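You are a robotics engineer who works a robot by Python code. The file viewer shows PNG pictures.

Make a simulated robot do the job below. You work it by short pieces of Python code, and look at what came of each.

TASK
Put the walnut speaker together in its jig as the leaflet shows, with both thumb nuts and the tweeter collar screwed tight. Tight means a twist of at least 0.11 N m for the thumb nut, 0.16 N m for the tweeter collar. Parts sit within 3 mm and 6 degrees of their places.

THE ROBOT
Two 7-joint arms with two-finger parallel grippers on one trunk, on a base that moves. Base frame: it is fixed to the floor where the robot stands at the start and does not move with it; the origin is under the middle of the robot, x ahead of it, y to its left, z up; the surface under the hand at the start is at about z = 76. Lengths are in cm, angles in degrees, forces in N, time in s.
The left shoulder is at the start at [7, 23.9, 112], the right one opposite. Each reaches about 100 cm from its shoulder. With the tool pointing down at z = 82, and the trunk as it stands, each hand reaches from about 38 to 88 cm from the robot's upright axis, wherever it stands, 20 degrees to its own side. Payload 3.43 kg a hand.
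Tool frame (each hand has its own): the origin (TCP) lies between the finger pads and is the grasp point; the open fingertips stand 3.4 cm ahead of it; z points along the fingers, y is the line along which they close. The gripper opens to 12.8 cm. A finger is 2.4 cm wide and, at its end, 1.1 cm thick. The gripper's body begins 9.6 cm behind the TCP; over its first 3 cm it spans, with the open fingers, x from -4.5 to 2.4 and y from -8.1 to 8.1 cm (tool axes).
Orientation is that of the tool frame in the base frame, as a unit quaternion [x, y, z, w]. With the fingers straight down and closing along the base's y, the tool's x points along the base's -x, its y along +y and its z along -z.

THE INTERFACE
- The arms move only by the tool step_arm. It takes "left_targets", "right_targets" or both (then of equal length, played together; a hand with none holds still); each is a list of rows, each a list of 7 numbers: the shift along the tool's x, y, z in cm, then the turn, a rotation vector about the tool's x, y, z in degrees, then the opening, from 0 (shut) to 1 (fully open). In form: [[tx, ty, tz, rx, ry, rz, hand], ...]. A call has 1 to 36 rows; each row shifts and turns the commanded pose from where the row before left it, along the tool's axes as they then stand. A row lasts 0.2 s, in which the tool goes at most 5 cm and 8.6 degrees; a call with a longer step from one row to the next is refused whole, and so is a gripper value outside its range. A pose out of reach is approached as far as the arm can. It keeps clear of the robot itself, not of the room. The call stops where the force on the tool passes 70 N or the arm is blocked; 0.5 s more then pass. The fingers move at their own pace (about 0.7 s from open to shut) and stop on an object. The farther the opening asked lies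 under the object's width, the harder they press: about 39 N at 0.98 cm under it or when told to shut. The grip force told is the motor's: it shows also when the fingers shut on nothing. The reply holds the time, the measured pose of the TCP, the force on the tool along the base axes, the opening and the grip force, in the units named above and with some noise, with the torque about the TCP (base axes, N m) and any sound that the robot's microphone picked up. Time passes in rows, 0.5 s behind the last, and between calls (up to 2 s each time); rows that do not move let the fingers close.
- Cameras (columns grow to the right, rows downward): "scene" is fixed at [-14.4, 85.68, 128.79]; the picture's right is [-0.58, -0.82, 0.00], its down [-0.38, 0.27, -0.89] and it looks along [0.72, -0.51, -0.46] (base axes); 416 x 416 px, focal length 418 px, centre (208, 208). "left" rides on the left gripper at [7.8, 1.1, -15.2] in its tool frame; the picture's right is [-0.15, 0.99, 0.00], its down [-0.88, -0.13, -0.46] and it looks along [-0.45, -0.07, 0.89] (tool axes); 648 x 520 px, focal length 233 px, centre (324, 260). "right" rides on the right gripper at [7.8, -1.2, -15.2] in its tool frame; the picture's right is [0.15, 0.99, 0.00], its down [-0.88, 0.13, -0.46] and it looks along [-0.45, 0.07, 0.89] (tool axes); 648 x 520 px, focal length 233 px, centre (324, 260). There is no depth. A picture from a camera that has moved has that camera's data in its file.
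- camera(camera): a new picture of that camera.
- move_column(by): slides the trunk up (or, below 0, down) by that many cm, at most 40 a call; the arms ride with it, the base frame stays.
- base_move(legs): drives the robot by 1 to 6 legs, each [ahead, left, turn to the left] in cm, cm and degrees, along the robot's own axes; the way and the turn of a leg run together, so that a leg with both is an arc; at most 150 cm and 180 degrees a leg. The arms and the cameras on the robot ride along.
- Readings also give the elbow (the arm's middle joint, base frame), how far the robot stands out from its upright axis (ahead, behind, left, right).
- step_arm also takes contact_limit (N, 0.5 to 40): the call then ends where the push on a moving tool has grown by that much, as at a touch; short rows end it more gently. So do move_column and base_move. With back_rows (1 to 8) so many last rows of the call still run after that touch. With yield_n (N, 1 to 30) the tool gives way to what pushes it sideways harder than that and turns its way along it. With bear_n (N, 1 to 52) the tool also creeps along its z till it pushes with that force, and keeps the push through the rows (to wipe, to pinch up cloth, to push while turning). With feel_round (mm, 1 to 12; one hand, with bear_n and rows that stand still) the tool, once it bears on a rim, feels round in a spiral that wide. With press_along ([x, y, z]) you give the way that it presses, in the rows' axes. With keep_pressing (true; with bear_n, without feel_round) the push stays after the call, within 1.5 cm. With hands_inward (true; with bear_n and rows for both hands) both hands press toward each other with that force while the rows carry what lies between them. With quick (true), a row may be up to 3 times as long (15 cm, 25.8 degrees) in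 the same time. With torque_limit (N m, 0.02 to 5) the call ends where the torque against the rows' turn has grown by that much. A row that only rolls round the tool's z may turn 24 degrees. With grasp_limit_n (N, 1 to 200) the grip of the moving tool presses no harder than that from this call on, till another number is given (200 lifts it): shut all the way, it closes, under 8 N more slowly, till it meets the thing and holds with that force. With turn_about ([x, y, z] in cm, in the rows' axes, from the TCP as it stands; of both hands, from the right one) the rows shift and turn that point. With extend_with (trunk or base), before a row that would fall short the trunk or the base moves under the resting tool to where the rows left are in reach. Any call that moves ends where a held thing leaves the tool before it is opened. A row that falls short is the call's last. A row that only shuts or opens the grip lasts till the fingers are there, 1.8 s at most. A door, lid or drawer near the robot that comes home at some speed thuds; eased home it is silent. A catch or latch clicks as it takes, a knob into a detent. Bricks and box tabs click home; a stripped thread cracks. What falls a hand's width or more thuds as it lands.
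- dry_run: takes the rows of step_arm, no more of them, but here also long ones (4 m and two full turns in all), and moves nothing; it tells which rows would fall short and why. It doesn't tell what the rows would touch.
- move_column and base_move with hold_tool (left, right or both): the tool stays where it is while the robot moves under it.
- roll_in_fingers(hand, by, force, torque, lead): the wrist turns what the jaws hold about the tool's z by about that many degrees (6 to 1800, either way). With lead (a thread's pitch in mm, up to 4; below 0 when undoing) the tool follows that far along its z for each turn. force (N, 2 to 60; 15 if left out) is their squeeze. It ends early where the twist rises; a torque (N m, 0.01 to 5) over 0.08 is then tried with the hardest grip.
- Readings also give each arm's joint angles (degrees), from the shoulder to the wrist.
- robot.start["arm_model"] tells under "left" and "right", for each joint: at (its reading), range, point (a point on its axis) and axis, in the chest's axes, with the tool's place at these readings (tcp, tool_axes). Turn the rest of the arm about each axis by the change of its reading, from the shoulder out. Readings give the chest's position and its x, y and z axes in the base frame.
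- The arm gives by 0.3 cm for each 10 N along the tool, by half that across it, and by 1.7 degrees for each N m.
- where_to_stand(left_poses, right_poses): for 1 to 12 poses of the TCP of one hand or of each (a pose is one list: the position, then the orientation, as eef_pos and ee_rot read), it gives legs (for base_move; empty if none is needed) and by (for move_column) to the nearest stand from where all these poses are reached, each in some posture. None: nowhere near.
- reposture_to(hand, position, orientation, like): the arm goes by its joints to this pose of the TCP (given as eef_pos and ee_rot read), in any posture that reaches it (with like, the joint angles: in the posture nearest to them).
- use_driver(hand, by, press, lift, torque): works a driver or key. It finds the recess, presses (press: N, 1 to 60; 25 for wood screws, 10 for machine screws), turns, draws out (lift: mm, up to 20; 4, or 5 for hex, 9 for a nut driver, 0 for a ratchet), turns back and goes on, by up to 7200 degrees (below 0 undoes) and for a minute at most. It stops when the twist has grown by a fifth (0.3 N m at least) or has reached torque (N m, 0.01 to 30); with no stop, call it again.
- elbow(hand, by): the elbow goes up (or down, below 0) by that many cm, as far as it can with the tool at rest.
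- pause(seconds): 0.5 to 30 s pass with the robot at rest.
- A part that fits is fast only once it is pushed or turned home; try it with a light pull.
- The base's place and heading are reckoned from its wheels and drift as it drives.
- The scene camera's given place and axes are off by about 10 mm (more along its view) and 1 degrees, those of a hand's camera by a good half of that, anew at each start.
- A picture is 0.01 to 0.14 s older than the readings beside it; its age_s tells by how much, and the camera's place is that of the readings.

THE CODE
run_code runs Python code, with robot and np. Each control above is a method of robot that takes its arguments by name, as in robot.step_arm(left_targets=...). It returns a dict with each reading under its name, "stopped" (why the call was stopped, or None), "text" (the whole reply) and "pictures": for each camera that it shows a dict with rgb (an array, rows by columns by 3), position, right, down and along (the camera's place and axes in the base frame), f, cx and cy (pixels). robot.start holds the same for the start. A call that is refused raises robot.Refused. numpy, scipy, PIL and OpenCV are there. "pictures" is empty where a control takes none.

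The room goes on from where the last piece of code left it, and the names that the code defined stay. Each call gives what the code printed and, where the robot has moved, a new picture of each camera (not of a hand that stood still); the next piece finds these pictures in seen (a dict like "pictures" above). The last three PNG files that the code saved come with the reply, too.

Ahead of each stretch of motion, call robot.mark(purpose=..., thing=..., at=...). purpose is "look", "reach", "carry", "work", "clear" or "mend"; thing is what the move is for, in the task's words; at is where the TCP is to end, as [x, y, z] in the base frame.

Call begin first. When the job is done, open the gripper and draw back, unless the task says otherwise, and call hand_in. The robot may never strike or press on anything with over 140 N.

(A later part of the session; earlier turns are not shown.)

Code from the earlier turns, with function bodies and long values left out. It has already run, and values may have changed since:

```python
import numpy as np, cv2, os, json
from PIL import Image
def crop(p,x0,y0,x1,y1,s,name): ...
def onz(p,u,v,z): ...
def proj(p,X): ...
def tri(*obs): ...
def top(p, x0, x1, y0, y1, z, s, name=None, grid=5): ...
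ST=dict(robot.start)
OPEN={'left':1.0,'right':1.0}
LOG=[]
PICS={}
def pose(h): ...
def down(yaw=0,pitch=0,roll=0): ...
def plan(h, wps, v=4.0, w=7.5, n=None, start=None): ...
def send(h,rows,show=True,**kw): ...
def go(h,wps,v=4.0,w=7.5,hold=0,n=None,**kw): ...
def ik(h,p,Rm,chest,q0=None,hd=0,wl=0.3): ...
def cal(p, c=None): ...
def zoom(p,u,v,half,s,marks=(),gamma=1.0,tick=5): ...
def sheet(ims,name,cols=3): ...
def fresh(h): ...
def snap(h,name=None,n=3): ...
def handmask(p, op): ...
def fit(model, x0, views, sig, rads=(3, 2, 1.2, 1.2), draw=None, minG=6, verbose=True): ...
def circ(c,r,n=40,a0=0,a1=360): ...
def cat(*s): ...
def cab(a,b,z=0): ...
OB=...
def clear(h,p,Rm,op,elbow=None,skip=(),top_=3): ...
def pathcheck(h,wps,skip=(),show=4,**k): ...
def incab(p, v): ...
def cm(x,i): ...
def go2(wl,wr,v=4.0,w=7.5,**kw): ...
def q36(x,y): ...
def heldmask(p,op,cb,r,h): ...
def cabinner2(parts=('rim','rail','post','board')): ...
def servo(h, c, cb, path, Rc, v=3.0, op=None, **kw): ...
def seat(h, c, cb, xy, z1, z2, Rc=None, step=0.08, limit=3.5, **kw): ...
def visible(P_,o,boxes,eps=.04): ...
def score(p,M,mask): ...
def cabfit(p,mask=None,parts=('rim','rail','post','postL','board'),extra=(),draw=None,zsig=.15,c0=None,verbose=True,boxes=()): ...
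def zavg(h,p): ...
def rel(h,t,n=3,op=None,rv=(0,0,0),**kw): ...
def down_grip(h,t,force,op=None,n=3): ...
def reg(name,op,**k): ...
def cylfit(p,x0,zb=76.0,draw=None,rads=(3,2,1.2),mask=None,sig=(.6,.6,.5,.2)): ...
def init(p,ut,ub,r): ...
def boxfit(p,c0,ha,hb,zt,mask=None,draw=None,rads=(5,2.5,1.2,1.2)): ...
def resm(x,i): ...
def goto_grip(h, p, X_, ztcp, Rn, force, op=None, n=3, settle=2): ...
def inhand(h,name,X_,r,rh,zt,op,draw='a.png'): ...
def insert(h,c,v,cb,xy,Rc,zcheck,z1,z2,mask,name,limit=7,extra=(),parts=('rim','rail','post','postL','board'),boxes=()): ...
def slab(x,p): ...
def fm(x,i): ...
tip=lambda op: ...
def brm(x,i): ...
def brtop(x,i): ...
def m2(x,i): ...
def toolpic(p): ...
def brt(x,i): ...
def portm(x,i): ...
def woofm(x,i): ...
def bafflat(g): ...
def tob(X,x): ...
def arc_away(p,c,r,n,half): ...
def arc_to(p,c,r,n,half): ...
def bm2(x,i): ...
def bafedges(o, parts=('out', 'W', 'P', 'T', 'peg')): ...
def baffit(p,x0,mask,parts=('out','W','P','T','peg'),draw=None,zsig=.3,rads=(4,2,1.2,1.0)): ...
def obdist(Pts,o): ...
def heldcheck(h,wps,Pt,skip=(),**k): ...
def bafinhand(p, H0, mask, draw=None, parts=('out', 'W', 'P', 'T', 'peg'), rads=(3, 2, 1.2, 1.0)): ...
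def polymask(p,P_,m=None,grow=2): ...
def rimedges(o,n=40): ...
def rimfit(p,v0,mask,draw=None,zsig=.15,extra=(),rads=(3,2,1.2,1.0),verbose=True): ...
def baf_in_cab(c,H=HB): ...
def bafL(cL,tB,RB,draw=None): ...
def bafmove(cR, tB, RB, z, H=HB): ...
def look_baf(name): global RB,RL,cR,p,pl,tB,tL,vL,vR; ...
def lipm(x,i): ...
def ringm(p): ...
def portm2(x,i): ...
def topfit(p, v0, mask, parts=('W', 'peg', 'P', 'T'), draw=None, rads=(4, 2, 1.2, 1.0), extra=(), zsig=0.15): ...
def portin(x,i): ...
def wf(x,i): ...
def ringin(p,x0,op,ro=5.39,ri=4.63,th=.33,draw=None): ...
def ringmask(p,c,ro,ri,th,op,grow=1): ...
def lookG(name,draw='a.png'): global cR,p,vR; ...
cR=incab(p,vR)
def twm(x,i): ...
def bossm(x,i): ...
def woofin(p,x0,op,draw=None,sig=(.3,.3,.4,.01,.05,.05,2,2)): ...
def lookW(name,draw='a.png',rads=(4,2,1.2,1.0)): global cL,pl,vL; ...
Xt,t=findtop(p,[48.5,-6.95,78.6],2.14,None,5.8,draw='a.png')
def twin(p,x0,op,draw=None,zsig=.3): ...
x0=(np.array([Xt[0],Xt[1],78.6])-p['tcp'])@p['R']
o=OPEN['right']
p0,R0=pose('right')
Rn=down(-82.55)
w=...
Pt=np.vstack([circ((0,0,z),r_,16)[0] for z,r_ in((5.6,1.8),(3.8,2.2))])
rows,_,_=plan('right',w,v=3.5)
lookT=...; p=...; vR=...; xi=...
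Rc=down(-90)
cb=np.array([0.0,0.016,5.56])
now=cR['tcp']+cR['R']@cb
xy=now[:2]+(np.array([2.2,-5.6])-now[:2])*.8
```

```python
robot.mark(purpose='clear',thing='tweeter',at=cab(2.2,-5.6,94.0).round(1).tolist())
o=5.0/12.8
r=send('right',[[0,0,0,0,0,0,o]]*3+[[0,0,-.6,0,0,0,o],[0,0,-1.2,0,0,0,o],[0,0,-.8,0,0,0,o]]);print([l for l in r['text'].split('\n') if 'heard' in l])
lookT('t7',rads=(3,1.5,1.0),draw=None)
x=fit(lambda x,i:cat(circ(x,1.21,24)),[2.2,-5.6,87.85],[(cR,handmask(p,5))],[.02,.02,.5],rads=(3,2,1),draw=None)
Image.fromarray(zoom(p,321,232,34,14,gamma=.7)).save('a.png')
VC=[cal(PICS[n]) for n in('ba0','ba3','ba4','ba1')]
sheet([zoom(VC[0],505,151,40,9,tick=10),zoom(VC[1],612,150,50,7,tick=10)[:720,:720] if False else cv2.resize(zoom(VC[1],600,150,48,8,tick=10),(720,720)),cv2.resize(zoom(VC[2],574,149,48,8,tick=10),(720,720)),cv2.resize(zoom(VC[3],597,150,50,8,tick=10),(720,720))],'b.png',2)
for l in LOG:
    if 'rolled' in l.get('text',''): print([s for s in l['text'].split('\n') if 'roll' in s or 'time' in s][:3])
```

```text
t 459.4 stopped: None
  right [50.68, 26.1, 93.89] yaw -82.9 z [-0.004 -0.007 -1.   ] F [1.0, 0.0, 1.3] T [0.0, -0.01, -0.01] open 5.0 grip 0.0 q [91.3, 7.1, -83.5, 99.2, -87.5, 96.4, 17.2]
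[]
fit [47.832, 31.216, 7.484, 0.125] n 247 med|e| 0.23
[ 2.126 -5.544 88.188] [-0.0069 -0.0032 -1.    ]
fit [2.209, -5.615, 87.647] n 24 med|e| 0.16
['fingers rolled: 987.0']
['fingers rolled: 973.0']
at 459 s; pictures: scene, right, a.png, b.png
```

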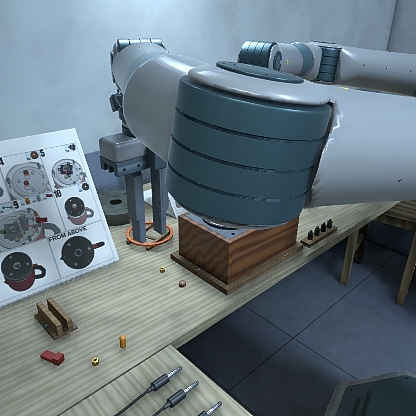

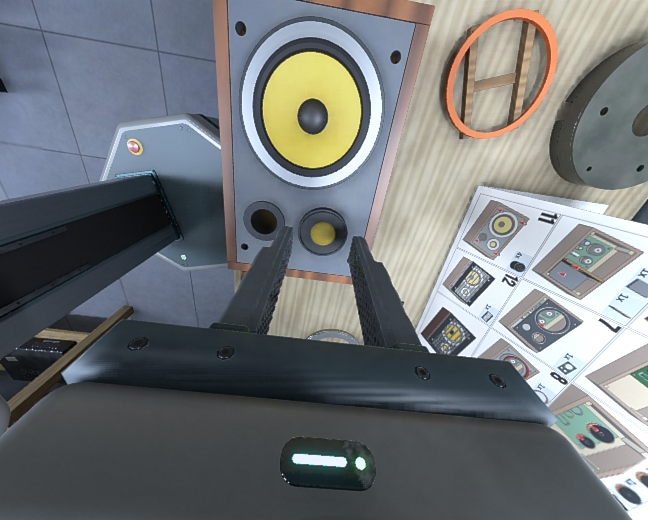

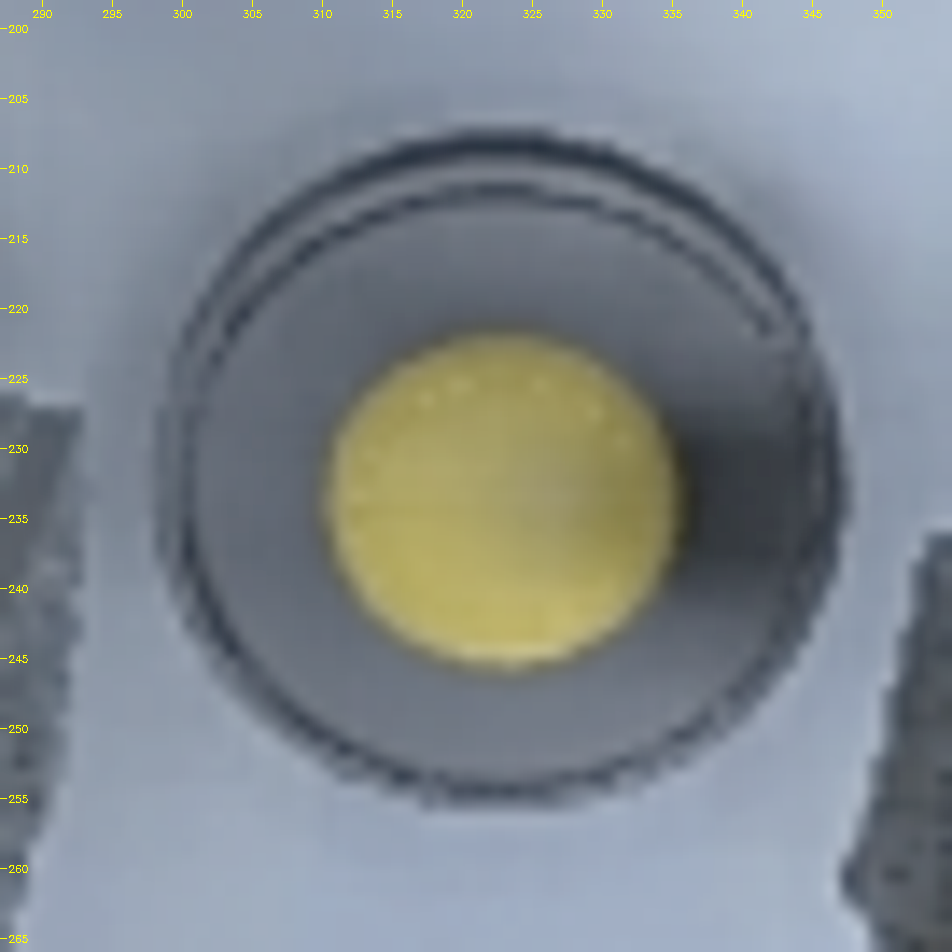

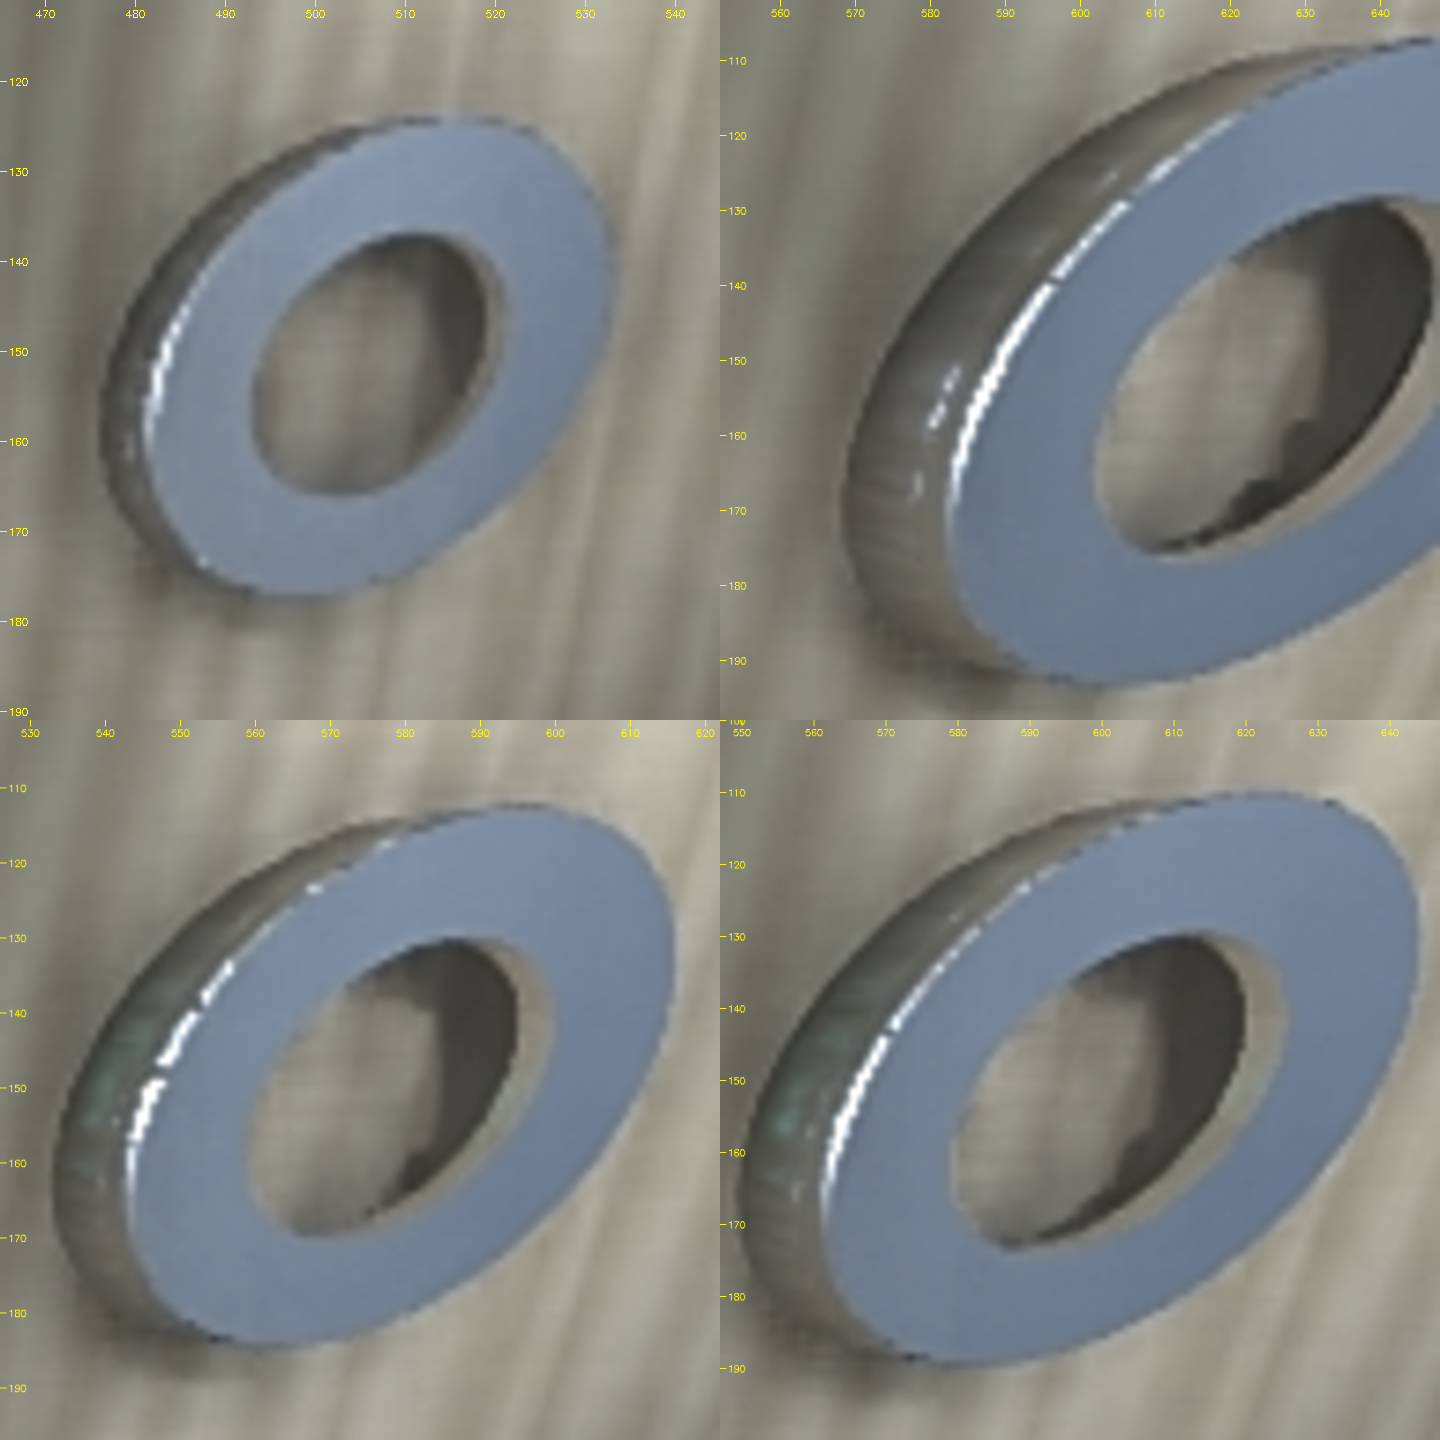

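```python
X,e=tri((VC[0],507.3,151.3),(VC[2],579.3,150),(VC[3],602.3,151.3));print(X,e)
VC3=[VC[0],VC[2],VC[3]]
def colm(x,i):
    p_=VC3[i];a,b,zt,ro,ri,th=x[:6]
    if i>=1: a,b=a+x[4+2*i],b+x[5+2*i]
    return cat(arc_away(p_,(a,b,zt),ro,24,88),arc_to(p_,(a,b,76.0),ro,16,75),arc_to(p_,(a,b,zt),ri,14,88),arc_away(p_,(a,b,zt),ri,14,60),arc_away(p_,(a,b,zt-th),ri,10,50))
X0=onz(VC[0],507.3,151.3,77.1);print(X0)
xc=fit(colm,[X0[0],X0[1],77.1,2.8,1.5,.35,0,0,0,0],[(p_,None) for p_ in VC3],[.5,.5,.4,.2,.2,.2]+[.2]*4,draw='a.png',minG=3,rads=(5,3,2,1.2,1))
idx=[i for i,l in enumerate(LOG) if 'rolled' in l.get('text','')]
for i in idx[-1:]:
    for j in range(i-2,i+1): print(j,LOG[j]['text'],'\n---')
```

```text
[ 93.42 -12.83  77.06] [array([-0.1, -0.6]), array([ 2.2, -0.9]), array([-2.5,  1.9])]
[ 93.41894786 -12.89025472  77.1       ]
fit [93.334, -12.944, 77.196, 2.822, 1.588, 0.373, -0.216, 0.01, 0.097, 0.171] n 229 med|e| 0.15
47 clock: 192.9
left_eef_pos: [46.06, 68.92, 99.14]
left_ee_rot: [0.998, 0.064, -0.001, -0.002]
left_force: [0.3, 0.1, 0.9]
left_torque: [0.01, -0.01, 0.0]
left_opening: 4.0
left_grasp_force: 0.1
left_joint angles: [110.6, 57.6, -104.9, 80.7, -80.1, 94.3, 7.3]
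left_elbow: [12.31, 65.52, 119.95]
right_eef_pos: [48.01, 37.88, 83.54]
right_ee_rot: [0.946, -0.325, -0.002, -0.001]
right_force: [0.4, 0.2, 3.1]
right_torque: [-0.07, 0.11, 0.05]
right_opening: 1.69
right_grasp_force: 18.5
right_joint angles: [86.1, -8.9, -91.7, 78.1, -93.8, 87.7, 147.1]
right_elbow: [55.64, 4.66, 109.02]
right joints allow a turn about the tool's z of: [20.0, -310.0]
trunk travel left (down, up): [-59.7, 34.3]
robot x, y, heading: [5.32, -0.48, 22.2]
stands out: [73.7, 29.9, 66.2, 30.5]
chest position: [5.62, -0.14, 111.57]
chest axes: [[0.9266, 0.3761, -0.0041], [-0.3761, 0.9266, -0.0023], [0.0029, 0.0037, 1.0]] 
---
48 clock: 195.3
left_eef_pos: [46.06, 68.94, 99.13]
left_ee_rot: [0.998, 0.064, -0.001, -0.002]
left_force: [-0.2, 0.6, -0.5]
left_torque: [0.0, 0.0, 0.01]
left_opening: 4.0
left_grasp_force: 0.0
left_joint angles: [110.6, 57.6, -104.9, 80.8, -80.1, 94.3, 7.3]
left_elbow: [12.31, 65.52, 119.95]
right_eef_pos: [48.07, 37.75, 83.51]
right_ee_rot: [0.659, 0.752, 0.002, -0.001]
right_force: [-0.1, -0.1, 0.3]
right_torque: [0.0, 0.04, 0.02]
right_opening: 2.64
right_grasp_force: 0.0
right_joint angles: [87.6, -8.7, -93.7, 78.4, -91.9, 85.9, 11.9]
right_elbow: [55.92, 4.44, 109.63]
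right joints allow a turn about the tool's z of: [160.0, -180.0]
trunk travel left (down, up): [-59.7, 34.3]
robot x, y, heading: [5.32, -0.48, 22.2]
stands out: [73.7, 29.9, 66.2, 30.5]
chest position: [5.64, -0.12, 111.57]
chest axes: [[0.9266, 0.3761, -0.0044], [-0.3761, 0.9266, -0.0024], [0.0031, 0.0039, 1.0]] 
---
49 clock: 257.3
left_eef_pos: [46.06, 68.95, 99.13]
left_ee_rot: [0.998, 0.064, -0.001, -0.002]
left_force: [0.1, -0.7, 0.2]
left_mean force: [-0.16, -0.13, -0.02]
left_torque: [0.01, 0.03, 0.01]
left_opening: 4.0
left_grasp_force: 0.0
left_joint angles: [110.6, 57.6, -104.9, 80.8, -80.1, 94.3, 7.3]
left_elbow: [12.31, 65.52, 119.95]
right_eef_pos: [48.22, 37.94, 83.12]
right_ee_rot: [0.902, 0.432, 0.005, 0.0]
right_force: [-0.5, -0.9, -0.1]
right_mean force: [0.16, -0.14, 0.41]
right_torque: [-0.02, 0.03, -0.04]
right_opening: 2.82
right_grasp_force: 0.4
right_joint angles: [88.3, -9.0, -95.3, 78.3, -91.4, 84.5, 58.5]
right_elbow: [55.59, 4.52, 110.19]
trunk travel left (down, up): [-59.7, 34.3]
robot x, y, heading: [5.32, -0.48, 22.2]
stands out: [73.7, 29.9, 66.2, 30.5]
chest position: [5.64, -0.12, 111.57]
chest axes: [[0.9265, 0.3762, -0.0043], [-0.3762, 0.9265, -0.0025], [0.0031, 0.004, 1.0]]
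fingers rolled: 973.0
strokes: 8
stopped: the twist at the wrist rose to the torque asked for 
---
at 459 s; pictures: a.png
```

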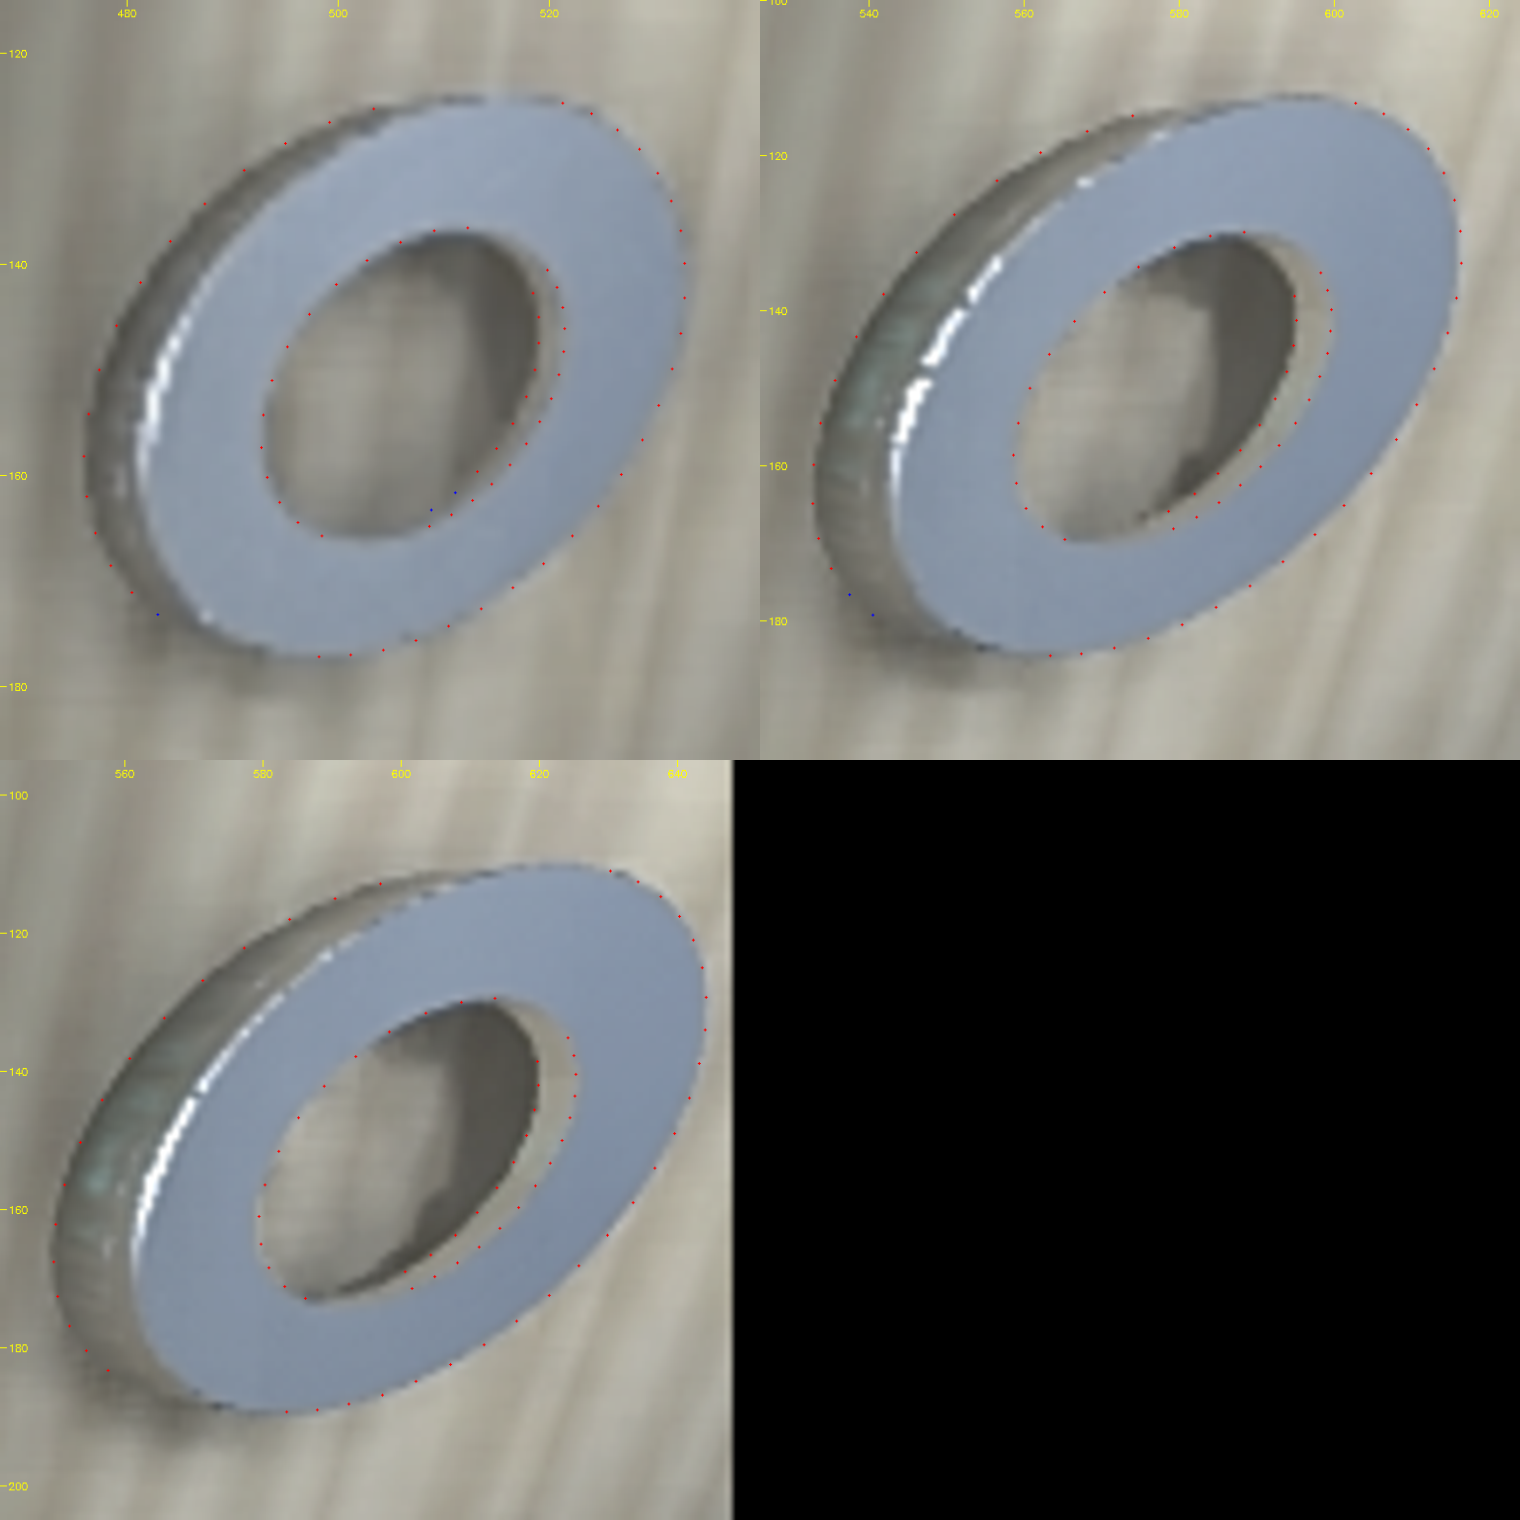

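```python
CH=np.array(ST['chest position'])-[0,0,.7]
for yaw in(20,7.6,-5,-20,-40,-82):
    for z in(80.1,86):
        q,e,el=ik('right',[93.3,-12.9,z],down(yaw),CH,q0=[90,55,-90,60,-88,90,-50-(yaw+68)],hd=22.2,wl=.02)
        print(yaw,z,q,e,el,clear('right',np.array([93.3,-12.9,z]),down(yaw),7,el,(),3))
pB=cal(PICS['ba0']);print(onz(pB,586,37,76),onz(pB,560,150,76),onz(pB,512,358,76),onz(pB,535,52,76),onz(pB,535,68,76),onz(pB,355,113,76))
crop(pB,330,0,648,260,4,'a.png')
```

```text
20 80.1 [  84.   36.  -94.   44.  -88.   82. -170.] 0.0 [ 63. -27. 108.] [(1.6, 'body2', 'sleaf'), (2.4, 'body', 'sleaf'), (2.5, 'body', 'wall')]
20 86 [  90.   37.  -96.   46.  -86.   86. -169.] 0.0 [ 63. -28. 112.] [(0.5, 'body', 'sleaf'), (0.9, 'body2', 'sleaf'), (2.5, 'body', 'wall')]
7.6 80.1 [  85.   36.  -94.   44.  -88.   82. -157.] 0.0 [ 63. -27. 108.] [(1.8, 'body2', 'sleaf'), (2.9, 'forearm', 'wall'), (2.9, 'wrist', 'wall')]
7.6 86 [  90.   37.  -96.   46.  -86.   86. -156.] 0.0 [ 63. -28. 112.] [(0.7, 'body2', 'sleaf'), (0.8, 'body', 'sleaf'), (2.9, 'forearm', 'wall')]
-5 80.1 [  85.   36.  -94.   44.  -88.   82. -145.] 0.0 [ 63. -27. 108.] [(2.5, 'body', 'wall'), (2.9, 'forearm', 'wall'), (2.9, 'wrist', 'wall')]
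-5 86 [  90.   37.  -96.   46.  -85.   86. -144.] 0.0 [ 63. -28. 112.] [(0.3, 'body2', 'sleaf'), (2.2, 'body', 'sleaf'), (2.5, 'body', 'wall')]
-20 80.1 [  85.   36.  -94.   44.  -88.   82. -130.] 0.0 [ 63. -27. 108.] [(1.8, 'body', 'wall'), (1.8, 'body2', 'wall'), (2.6, 'cam', 'sleaf')]
-20 86 [  90.   37.  -97.   46.  -85.   86. -129.] 0.0 [ 63. -28. 112.] [(1.8, 'body', 'wall'), (1.8, 'body2', 'wall'), (2.0, 'body2', 'sleaf')]
-40 80.1 [  85.   36.  -95.   44.  -87.   82. -110.] 0.0 [ 63. -27. 108.] [(-0.2, 'cam', 'sleaf'), (0.2, 'body', 'wall'), (0.5, 'body2', 'wall')]
-40 86 [  91.   37.  -97.   46.  -85.   86. -109.] 0.0 [ 63. -28. 112.] [(0.2, 'body', 'wall'), (0.5, 'body2', 'wall'), (1.5, 'cam', 'sleaf')]
-82 80.1 [ 85.  36. -95.  44. -87.  82. -68.] 0.0 [ 63. -27. 108.] [(-0.2, 'body', 'wall'), (-0.2, 'cam', 'sleaf'), (0.6, 'body2', 'wall')]
-82 86 [ 91.  37. -97.  46. -85.  86. -67.] 0.0 [ 63. -28. 112.] [(-0.2, 'body', 'wall'), (-0.1, 'cam', 'sleaf'), (0.6, 'body2', 'wall')]
[99.23921063 -2.87793209 76.        ] [100.57018601 -13.37078641  76.        ] [105.21785881 -50.22454991  76.        ] [94.46896024 -3.66808119 76.        ] [94.90500588 -5.01480163 76.        ] [75.78173319 -7.53019806 76.        ]
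at 459 s; pictures: a.png
```

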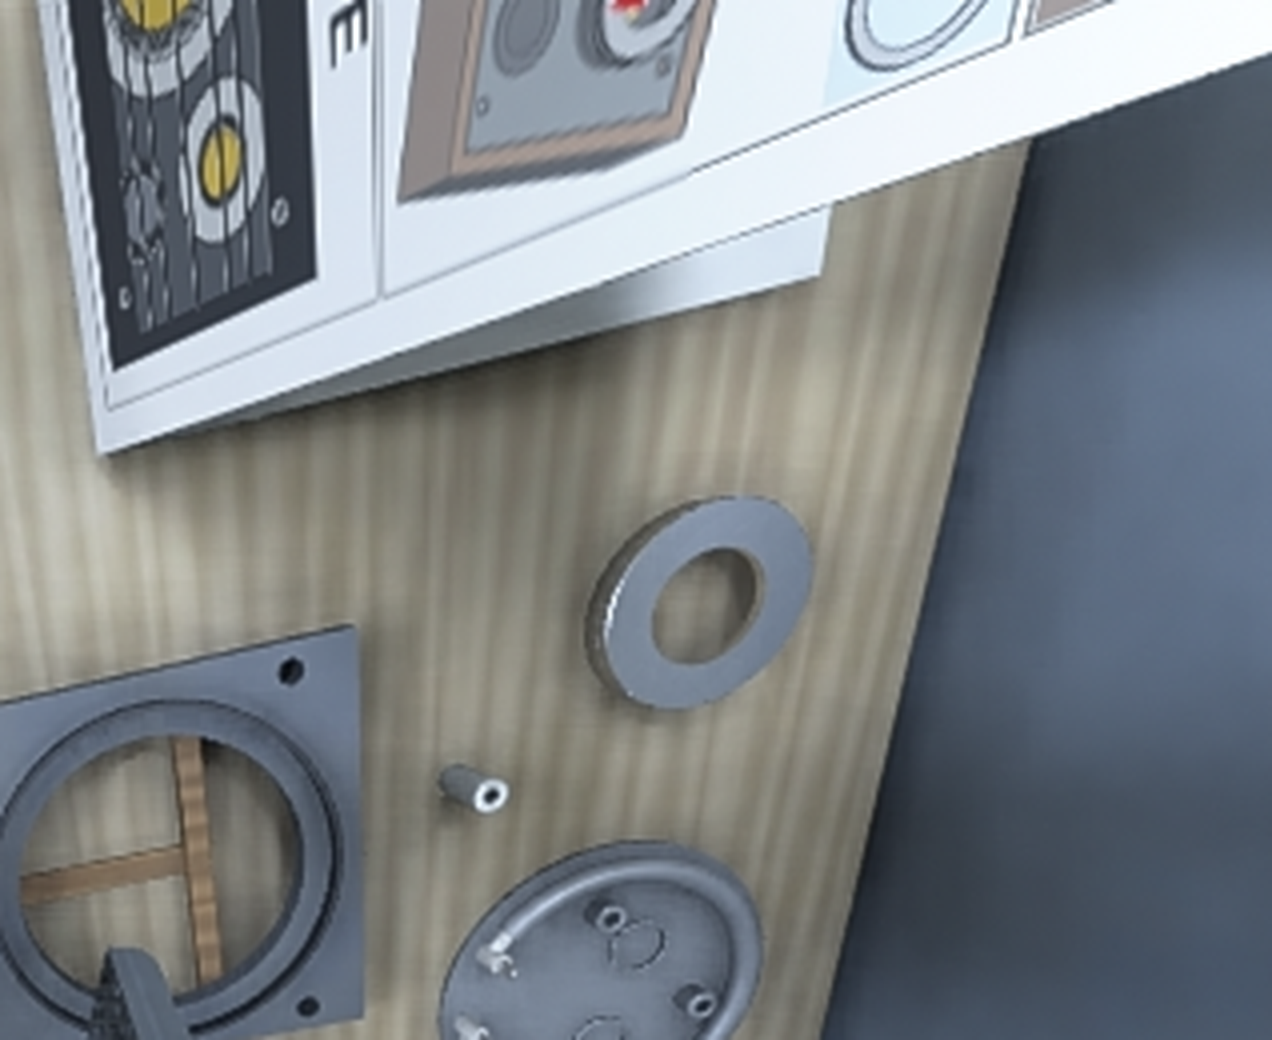

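```python
top(pB,78,104,-36,-2,76.8,36,'a.png',grid=2)
print(tri((VC[0],452.8,198.5),(VC[2],503,213),(VC[3],516.5,221.5)), onz(VC[0],444.5,195,76))
pg=cal(PICS['g0']);top(pg,78,104,-36,-2,76.8,36,'b.png',grid=2)
```

```text
(array([ 87.34, -17.61,  78.26]), [array([-0. , -0.3]), array([ 1.5, -0.3]), array([-1.7,  0.7])]) [ 87.37913449 -17.68864196  76.        ]
at 459 s; pictures: a.png, b.png
```

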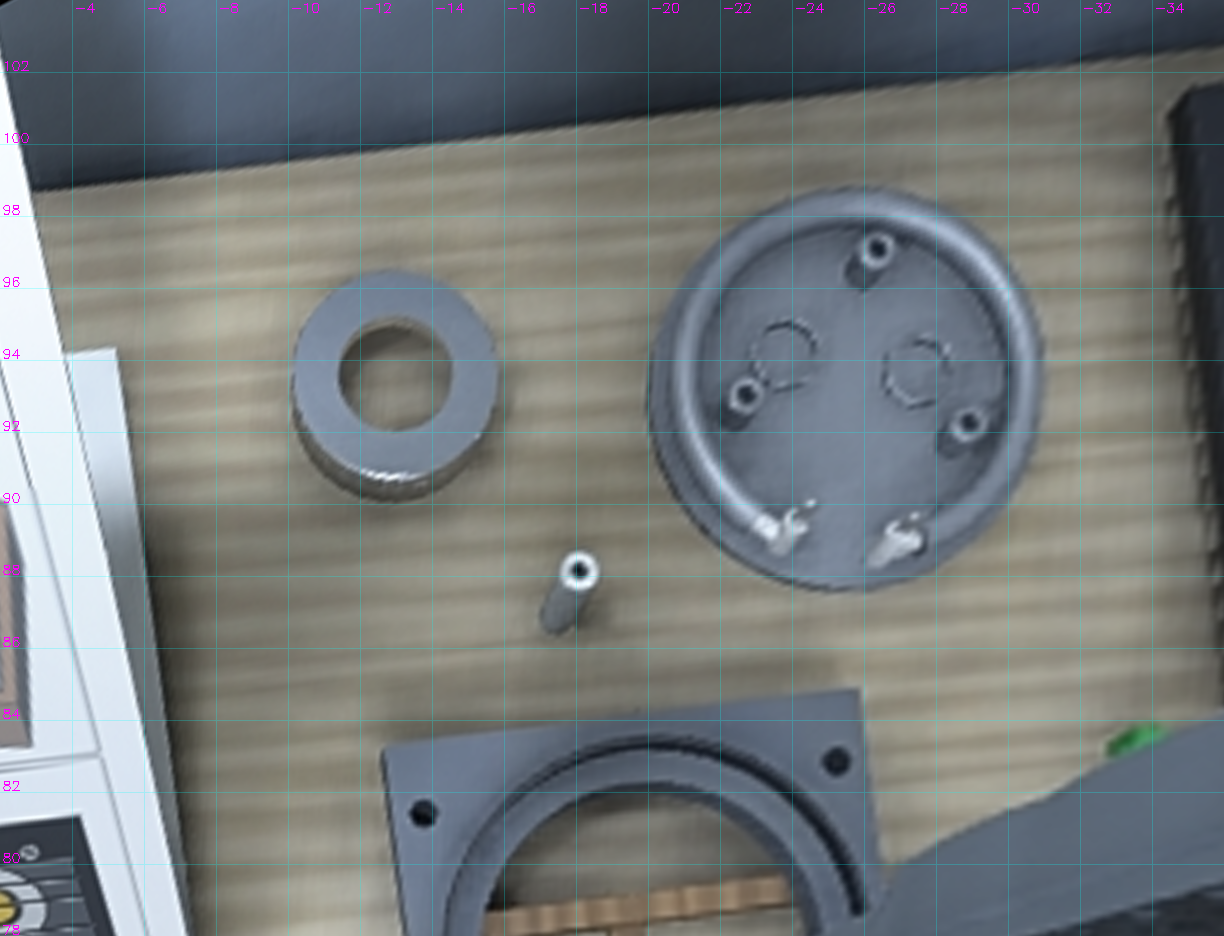

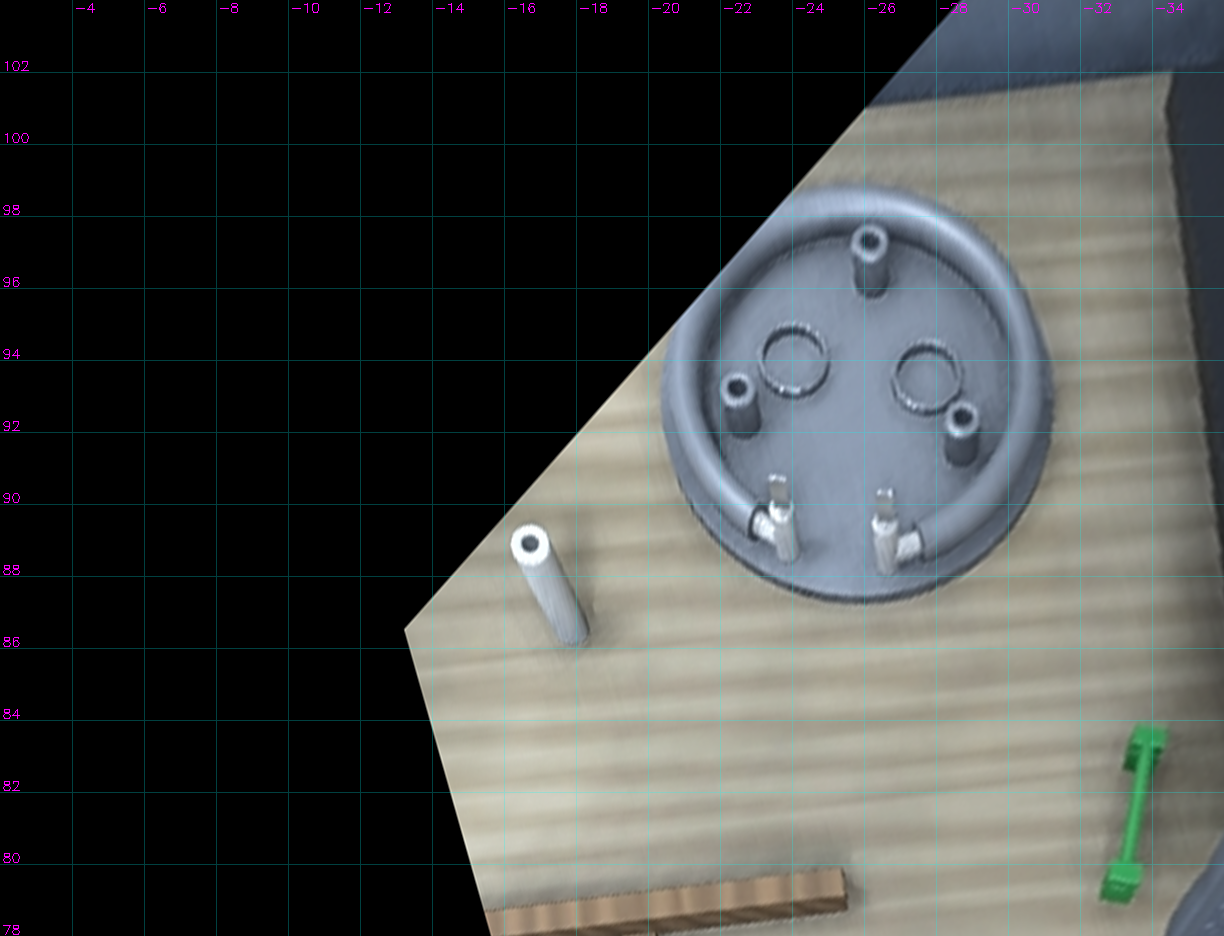

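```python
OB['wall']=(OB['wall'][0]-0.7*OB['wall'][1][:,0],OB['wall'][1],OB['wall'][2])
OB['sleaf']=(OB['sleaf'][0]+[0.2,-0.35,0],OB['sleaf'][1],OB['sleaf'][2])
OB['tube']=(np.array([87.3,-17.65,77.2]),.6,1.3,None);OB['heater']=(np.array([93.2,-25.6,77.2]),5.6,1.2,None)
for k in('woofer','port'): OB.pop(k)
fresh('right')
w=[([58,6,95],down(-62),None),([70,-16,90],down(-30),7.2),([84,-21,85],down(-6),None),([91.5,-17,83.4],down(-3),None),([93.0,-13.6,82.6],down(-3),None)]
pathcheck('right',w,show=8)
for z in(82.6,80.1): print(clear('right',np.array([93.3,-12.9,z]),down(-3),7,[63,-27,108],(),5))
```

```text
20 rows; ik 0 [  87.   38.  -95.   47.  -87.   84. -146.] every row is in reach
    ((1.1, 'fing', 'heater'), 18, [93.0, -15.0, 83.0])
    ((1.3, 'body2', 'sleaf'), 19, [93.0, -14.0, 83.0])
    ((1.7, 'fing', 'heater'), 17, [91.0, -17.0, 83.0])
    ((2.4, 'fing', 'heater'), 16, [88.0, -20.0, 84.0])
    ((3.3, 'fing', 'tube'), 15, [84.0, -21.0, 85.0])
    ((3.9, 'fing', 'cF'), 0, [51.0, 25.0, 94.0])
    ((4.2, 'fing', 'cF'), 1, [52.0, 22.0, 94.0])
    ((4.6, 'fing', 'cF'), 2, [53.0, 18.0, 95.0])
[(1.5, 'body2', 'sleaf'), (1.9, 'body', 'wall'), (2.2, 'forearm', 'wall'), (2.2, 'wrist', 'wall'), (2.5, 'body2', 'wall')]
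[(1.9, 'body', 'wall'), (2.2, 'forearm', 'wall'), (2.2, 'wrist', 'wall'), (2.5, 'body2', 'wall'), (2.5, 'fing', 'heater')]
at 459 s; pictures: scene
```

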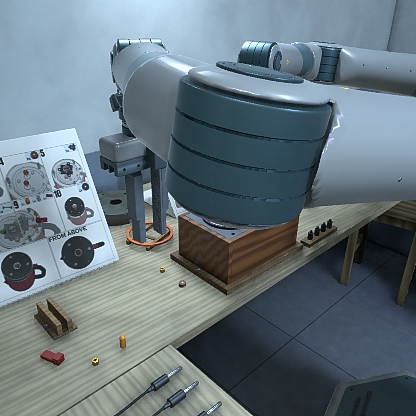

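```python
robot.mark(purpose='reach',thing='tweeter collar',at=[93.3,-12.9,80.1])
w=[([58,6,95],down(-62),None),([70,-16,90],down(-30),7.2),([82,-20.5,86],down(-9),None),([89.5,-18.5,84.5],down(-5),None)]
r=go('right',w,v=4)
p=snap('right','c0',n=4)
def colin(p,x0,op,draw=None,zsig=.3,rads=(4,2,1.2,.8)):
    tp=toolpic(p)
    def m(x,i):
        q={'position':tp['position']-x[:3]}
        S_=cat(arc_away(q,(0,0,0),2.82,24,88),arc_to(q,(0,0,1.18),2.82,16,55),circ((0,0,0),1.59,24))
        return S_[0]+x[:3],S_[1]
    return fit(m,x0,[(tp,handmask(p,op))],[.4,.4,zsig],minG=4,rads=rads,draw=draw)
x0=(np.array([93.3,-12.9,77.18])-p['tcp'])@p['R'];xi=colin(p,x0,7.2,draw='a.png',zsig=.1);Xc=p['tcp']+p['R']@xi;print(Xc,p['tcp'])
top(p,80,108,-36,0,76.0,30,'b.png',grid=2)
```

```text
t 464.4 stopped: None
  right [89.76, -18.2, 84.49] yaw -4.8 z [ 0.006 -0.    -1.   ] F [-0.4, 0.3, -0.1] T [0.02, 0.0, 0.01] open 7.19 grip 0.1 q [82.1, 48.1, -81.5, 63.7, -96.2, 89.5, -137.9]
fit [-2.963, 5.718, 7.566] n 32 med|e| 0.10
[ 93.37120526 -12.68993206  77.0924508 ] [ 89.88876253 -18.12025722  84.64842014]
at 464 s; pictures: scene, right, a.png, b.png
```

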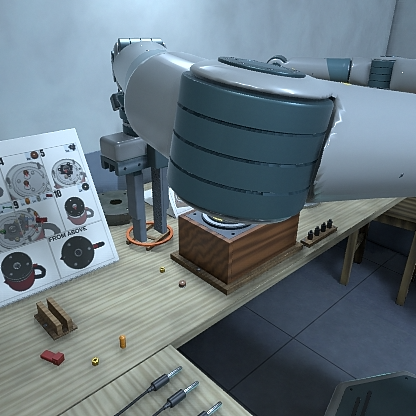

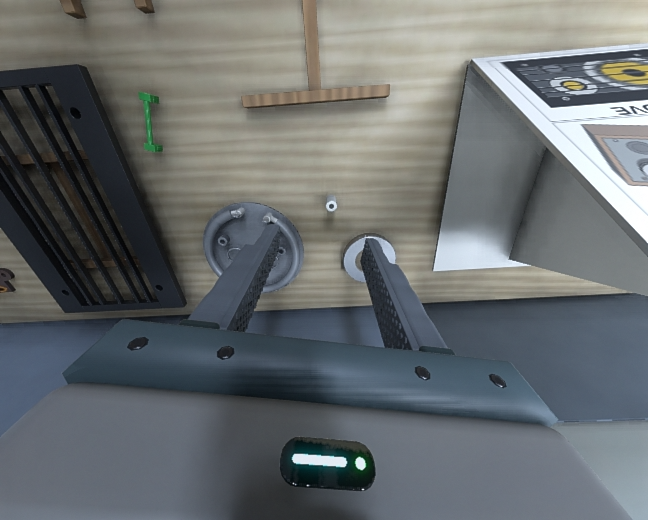

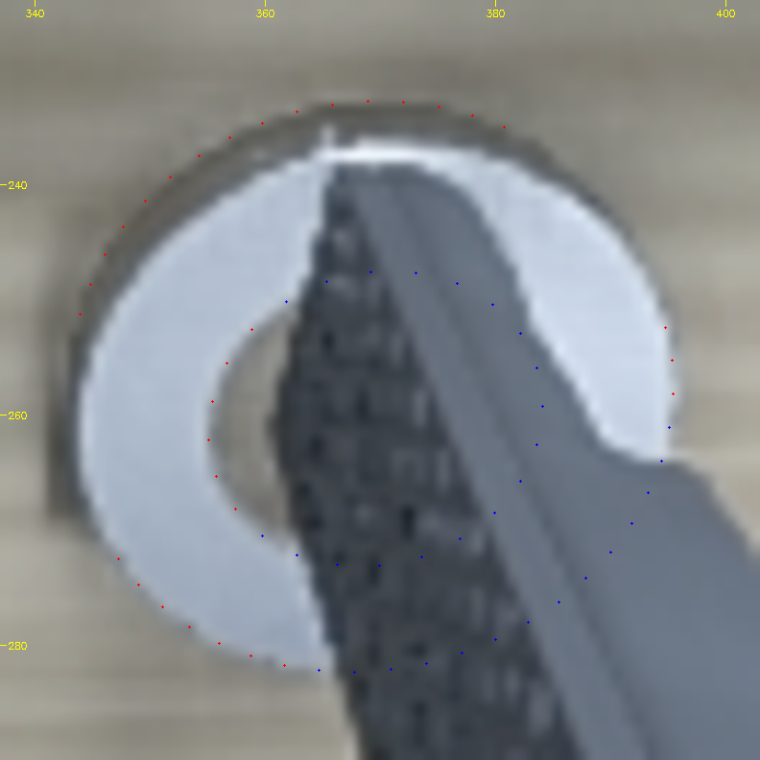

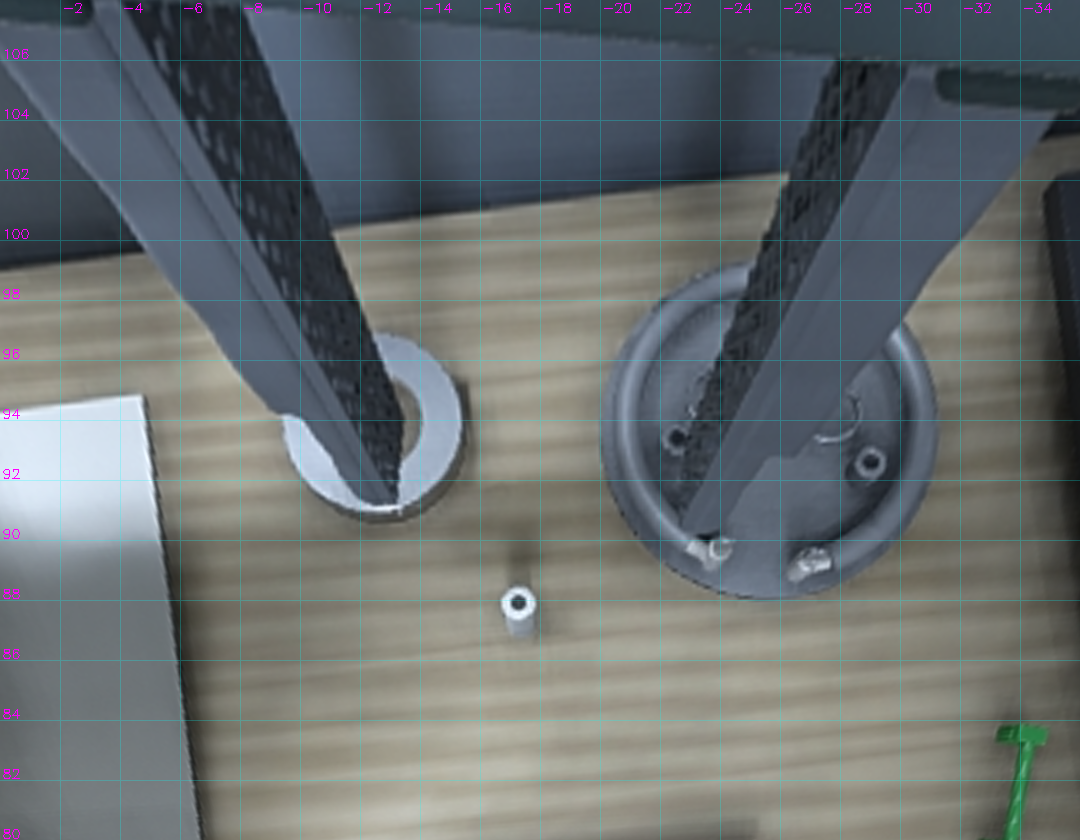

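```python
c_,Rl,hs=OB['sleaf'];E=np.array([c_-Rl[:,1]*hs[1]+Rl[:,0]*hs[0]*t for t in(-1,-.5,0,.2,.4)]);print(E.round(1),proj(p,E).round(0))
Rn=down(-5);zt=Xc[2]
w=[([92.3,-14.6,82.6],Rn,None),([Xc[0],Xc[1],81.4],Rn,6.9),([Xc[0],Xc[1],zt+3.05],Rn,6.7)]
pathcheck('right',w,show=4,v=1.0)
rows,_,_=plan('right',w,v=0.9,start=(p['tcp'],p['R']))
r=send('right',rows,contact_limit=4)
p=snap('right','c1',n=4);xi=colin(p,[0,0,3.0],6.7,draw='a.png');print(p['tcp'],p['R'][:,2])
```

```text
[[75.7 -7.5 75.9]
 [79.5 -7.  82.5]
 [83.2 -6.5 89.1]
 [84.8 -6.3 91.7]
 [86.3 -6.1 94.3]] [[465.  63.]
 [509. 110.]
 [586. 194.]
 [637. 250.]
 [712. 330.]]
11 rows; ik 0 [  84.   35.  -94.   44.  -88.   82. -145.] every row is in reach
    ((1.0, 'fing', 'heater'), 5, [92.0, -15.0, 83.0])
    ((1.2, 'fing', 'heater'), 4, [92.0, -15.0, 83.0])
    ((1.5, 'body2', 'sleaf'), 6, [93.0, -14.0, 82.0])
    ((1.7, 'body', 'wall'), 8, [93.0, -13.0, 81.0])
t 468.5 stopped: None
  right [93.21, -12.65, 80.04] yaw -4.8 z [ 0.     0.004 -1.   ] F [0.4, -0.9, 0.5] T [0.01, 0.02, -0.01] open 6.75 grip 0.2 q [80.1, 36.4, -82.1, 46.2, -97.0, 85.6, -143.6]
fit [0.053, -0.05, 3.007] n 62 med|e| 0.11
[ 93.32352157 -12.80529797  80.12470105] [-0.00274743  0.0013456  -0.99999532]
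at 468 s; pictures: scene, right, a.png
```

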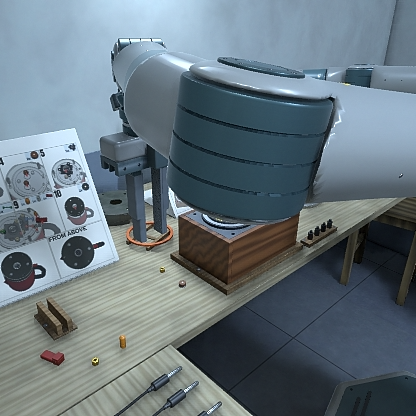

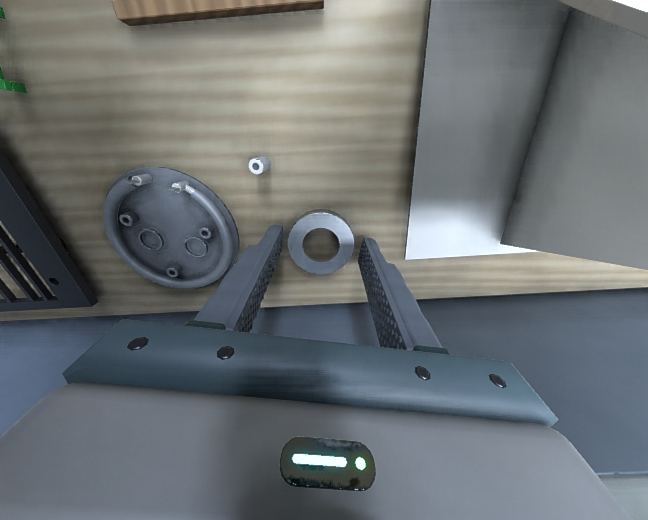

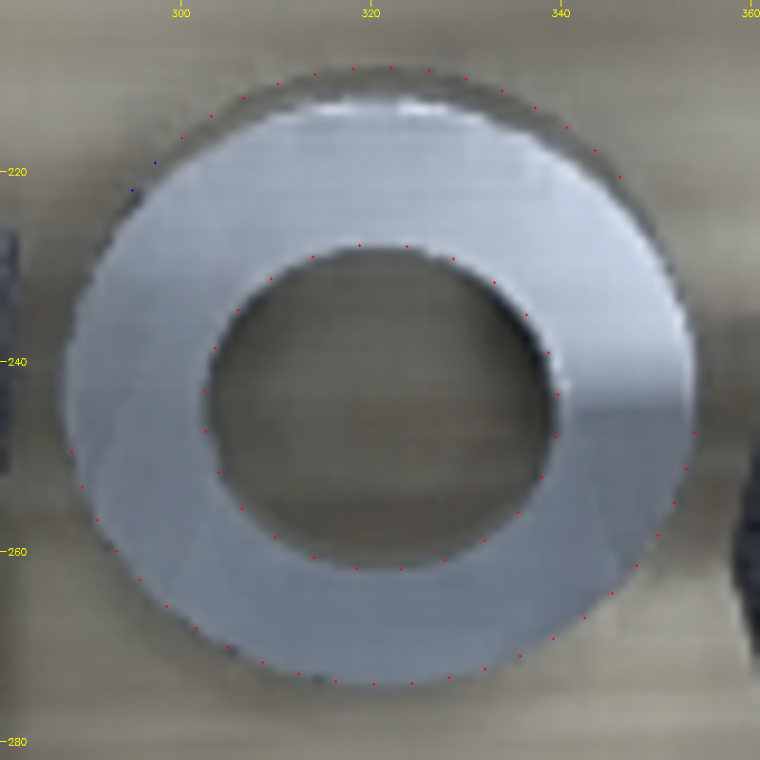

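```python
o=OPEN['right']
r=send('right',[[0.04,-0.04,0.12,0,0,0,o],[0,0,0,0,0,0,o],[0,0,0,0,0,0,0]],grasp_limit_n=18)
p=snap('right','c2',n=4);xi=colin(p,[0,0,2.9],5.55,zsig=.1)
robot.mark(purpose='carry',thing='tweeter collar',at=cab(2.2,-5.6,91.5).round(1).tolist())
p0,R0=pose('right');Rn=down(-5)
w=[(p0+[-0.1,-0.3,1.6],R0,None),([91.5,-15.6,83.6],Rn,None),([84,-19.5,85.5],Rn,None),([70,-15,90],Rn,None),([56,8,94.5],Rn,None),(cab(2.4,-8.5,94.2),Rn,None),(cab(2.2,-5.6,92.9),Rn,None)]
Pt=circ((0,0,4.1),2.85,16)[0];heldcheck('right',w,Pt,v=3.6);pathcheck('right',w,v=3.6,show=5)
rows,ps,Rs=plan('right',w,v=3.6);print(np.array(ps[:5]).round(1))
```

```text
t 469.8 stopped: None
  right [93.25, -12.62, 79.98] yaw -4.8 z [-0.002  0.002 -1.   ] F [-0.6, 0.9, -0.1] T [0.02, 0.03, 0.0] open 5.47 grip 16.1 q [80.0, 36.3, -82.1, 46.1, -97.0, 85.7, -143.6]
fit [0.017, 0.003, 2.858] n 55 med|e| 0.13
[('tube', (1.5, 2)), ('heater', (1.9, 2)), ('cF', (2.5, 22)), ('cR', (2.8, 21)), ('wall', (4.4, 0))]
23 rows; ik 0 [ 104.    7. -101.   99.  -77.   79.  -63.] every row is in reach
    ((1.5, 'body2', 'sleaf'), 1, [93.0, -14.0, 83.0])
    ((1.8, 'body', 'wall'), 0, [93.0, -13.0, 81.0])
    ((2.5, 'body', 'sleaf'), 2, [90.0, -17.0, 84.0])
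    ((2.9, 'fing', 'tube'), 3, [87.0, -19.0, 85.0])
    ((4.0, 'fing', 'cF'), 22, [51.0, 26.0, 93.0])
[[ 93.3 -13.1  81.1]
 [ 92.6 -14.3  82.7]
 [ 90.3 -16.7  84.1]
 [ 87.  -18.7  84.8]
 [ 83.7 -19.5  85.6]]
at 470 s; pictures: scene, right
```

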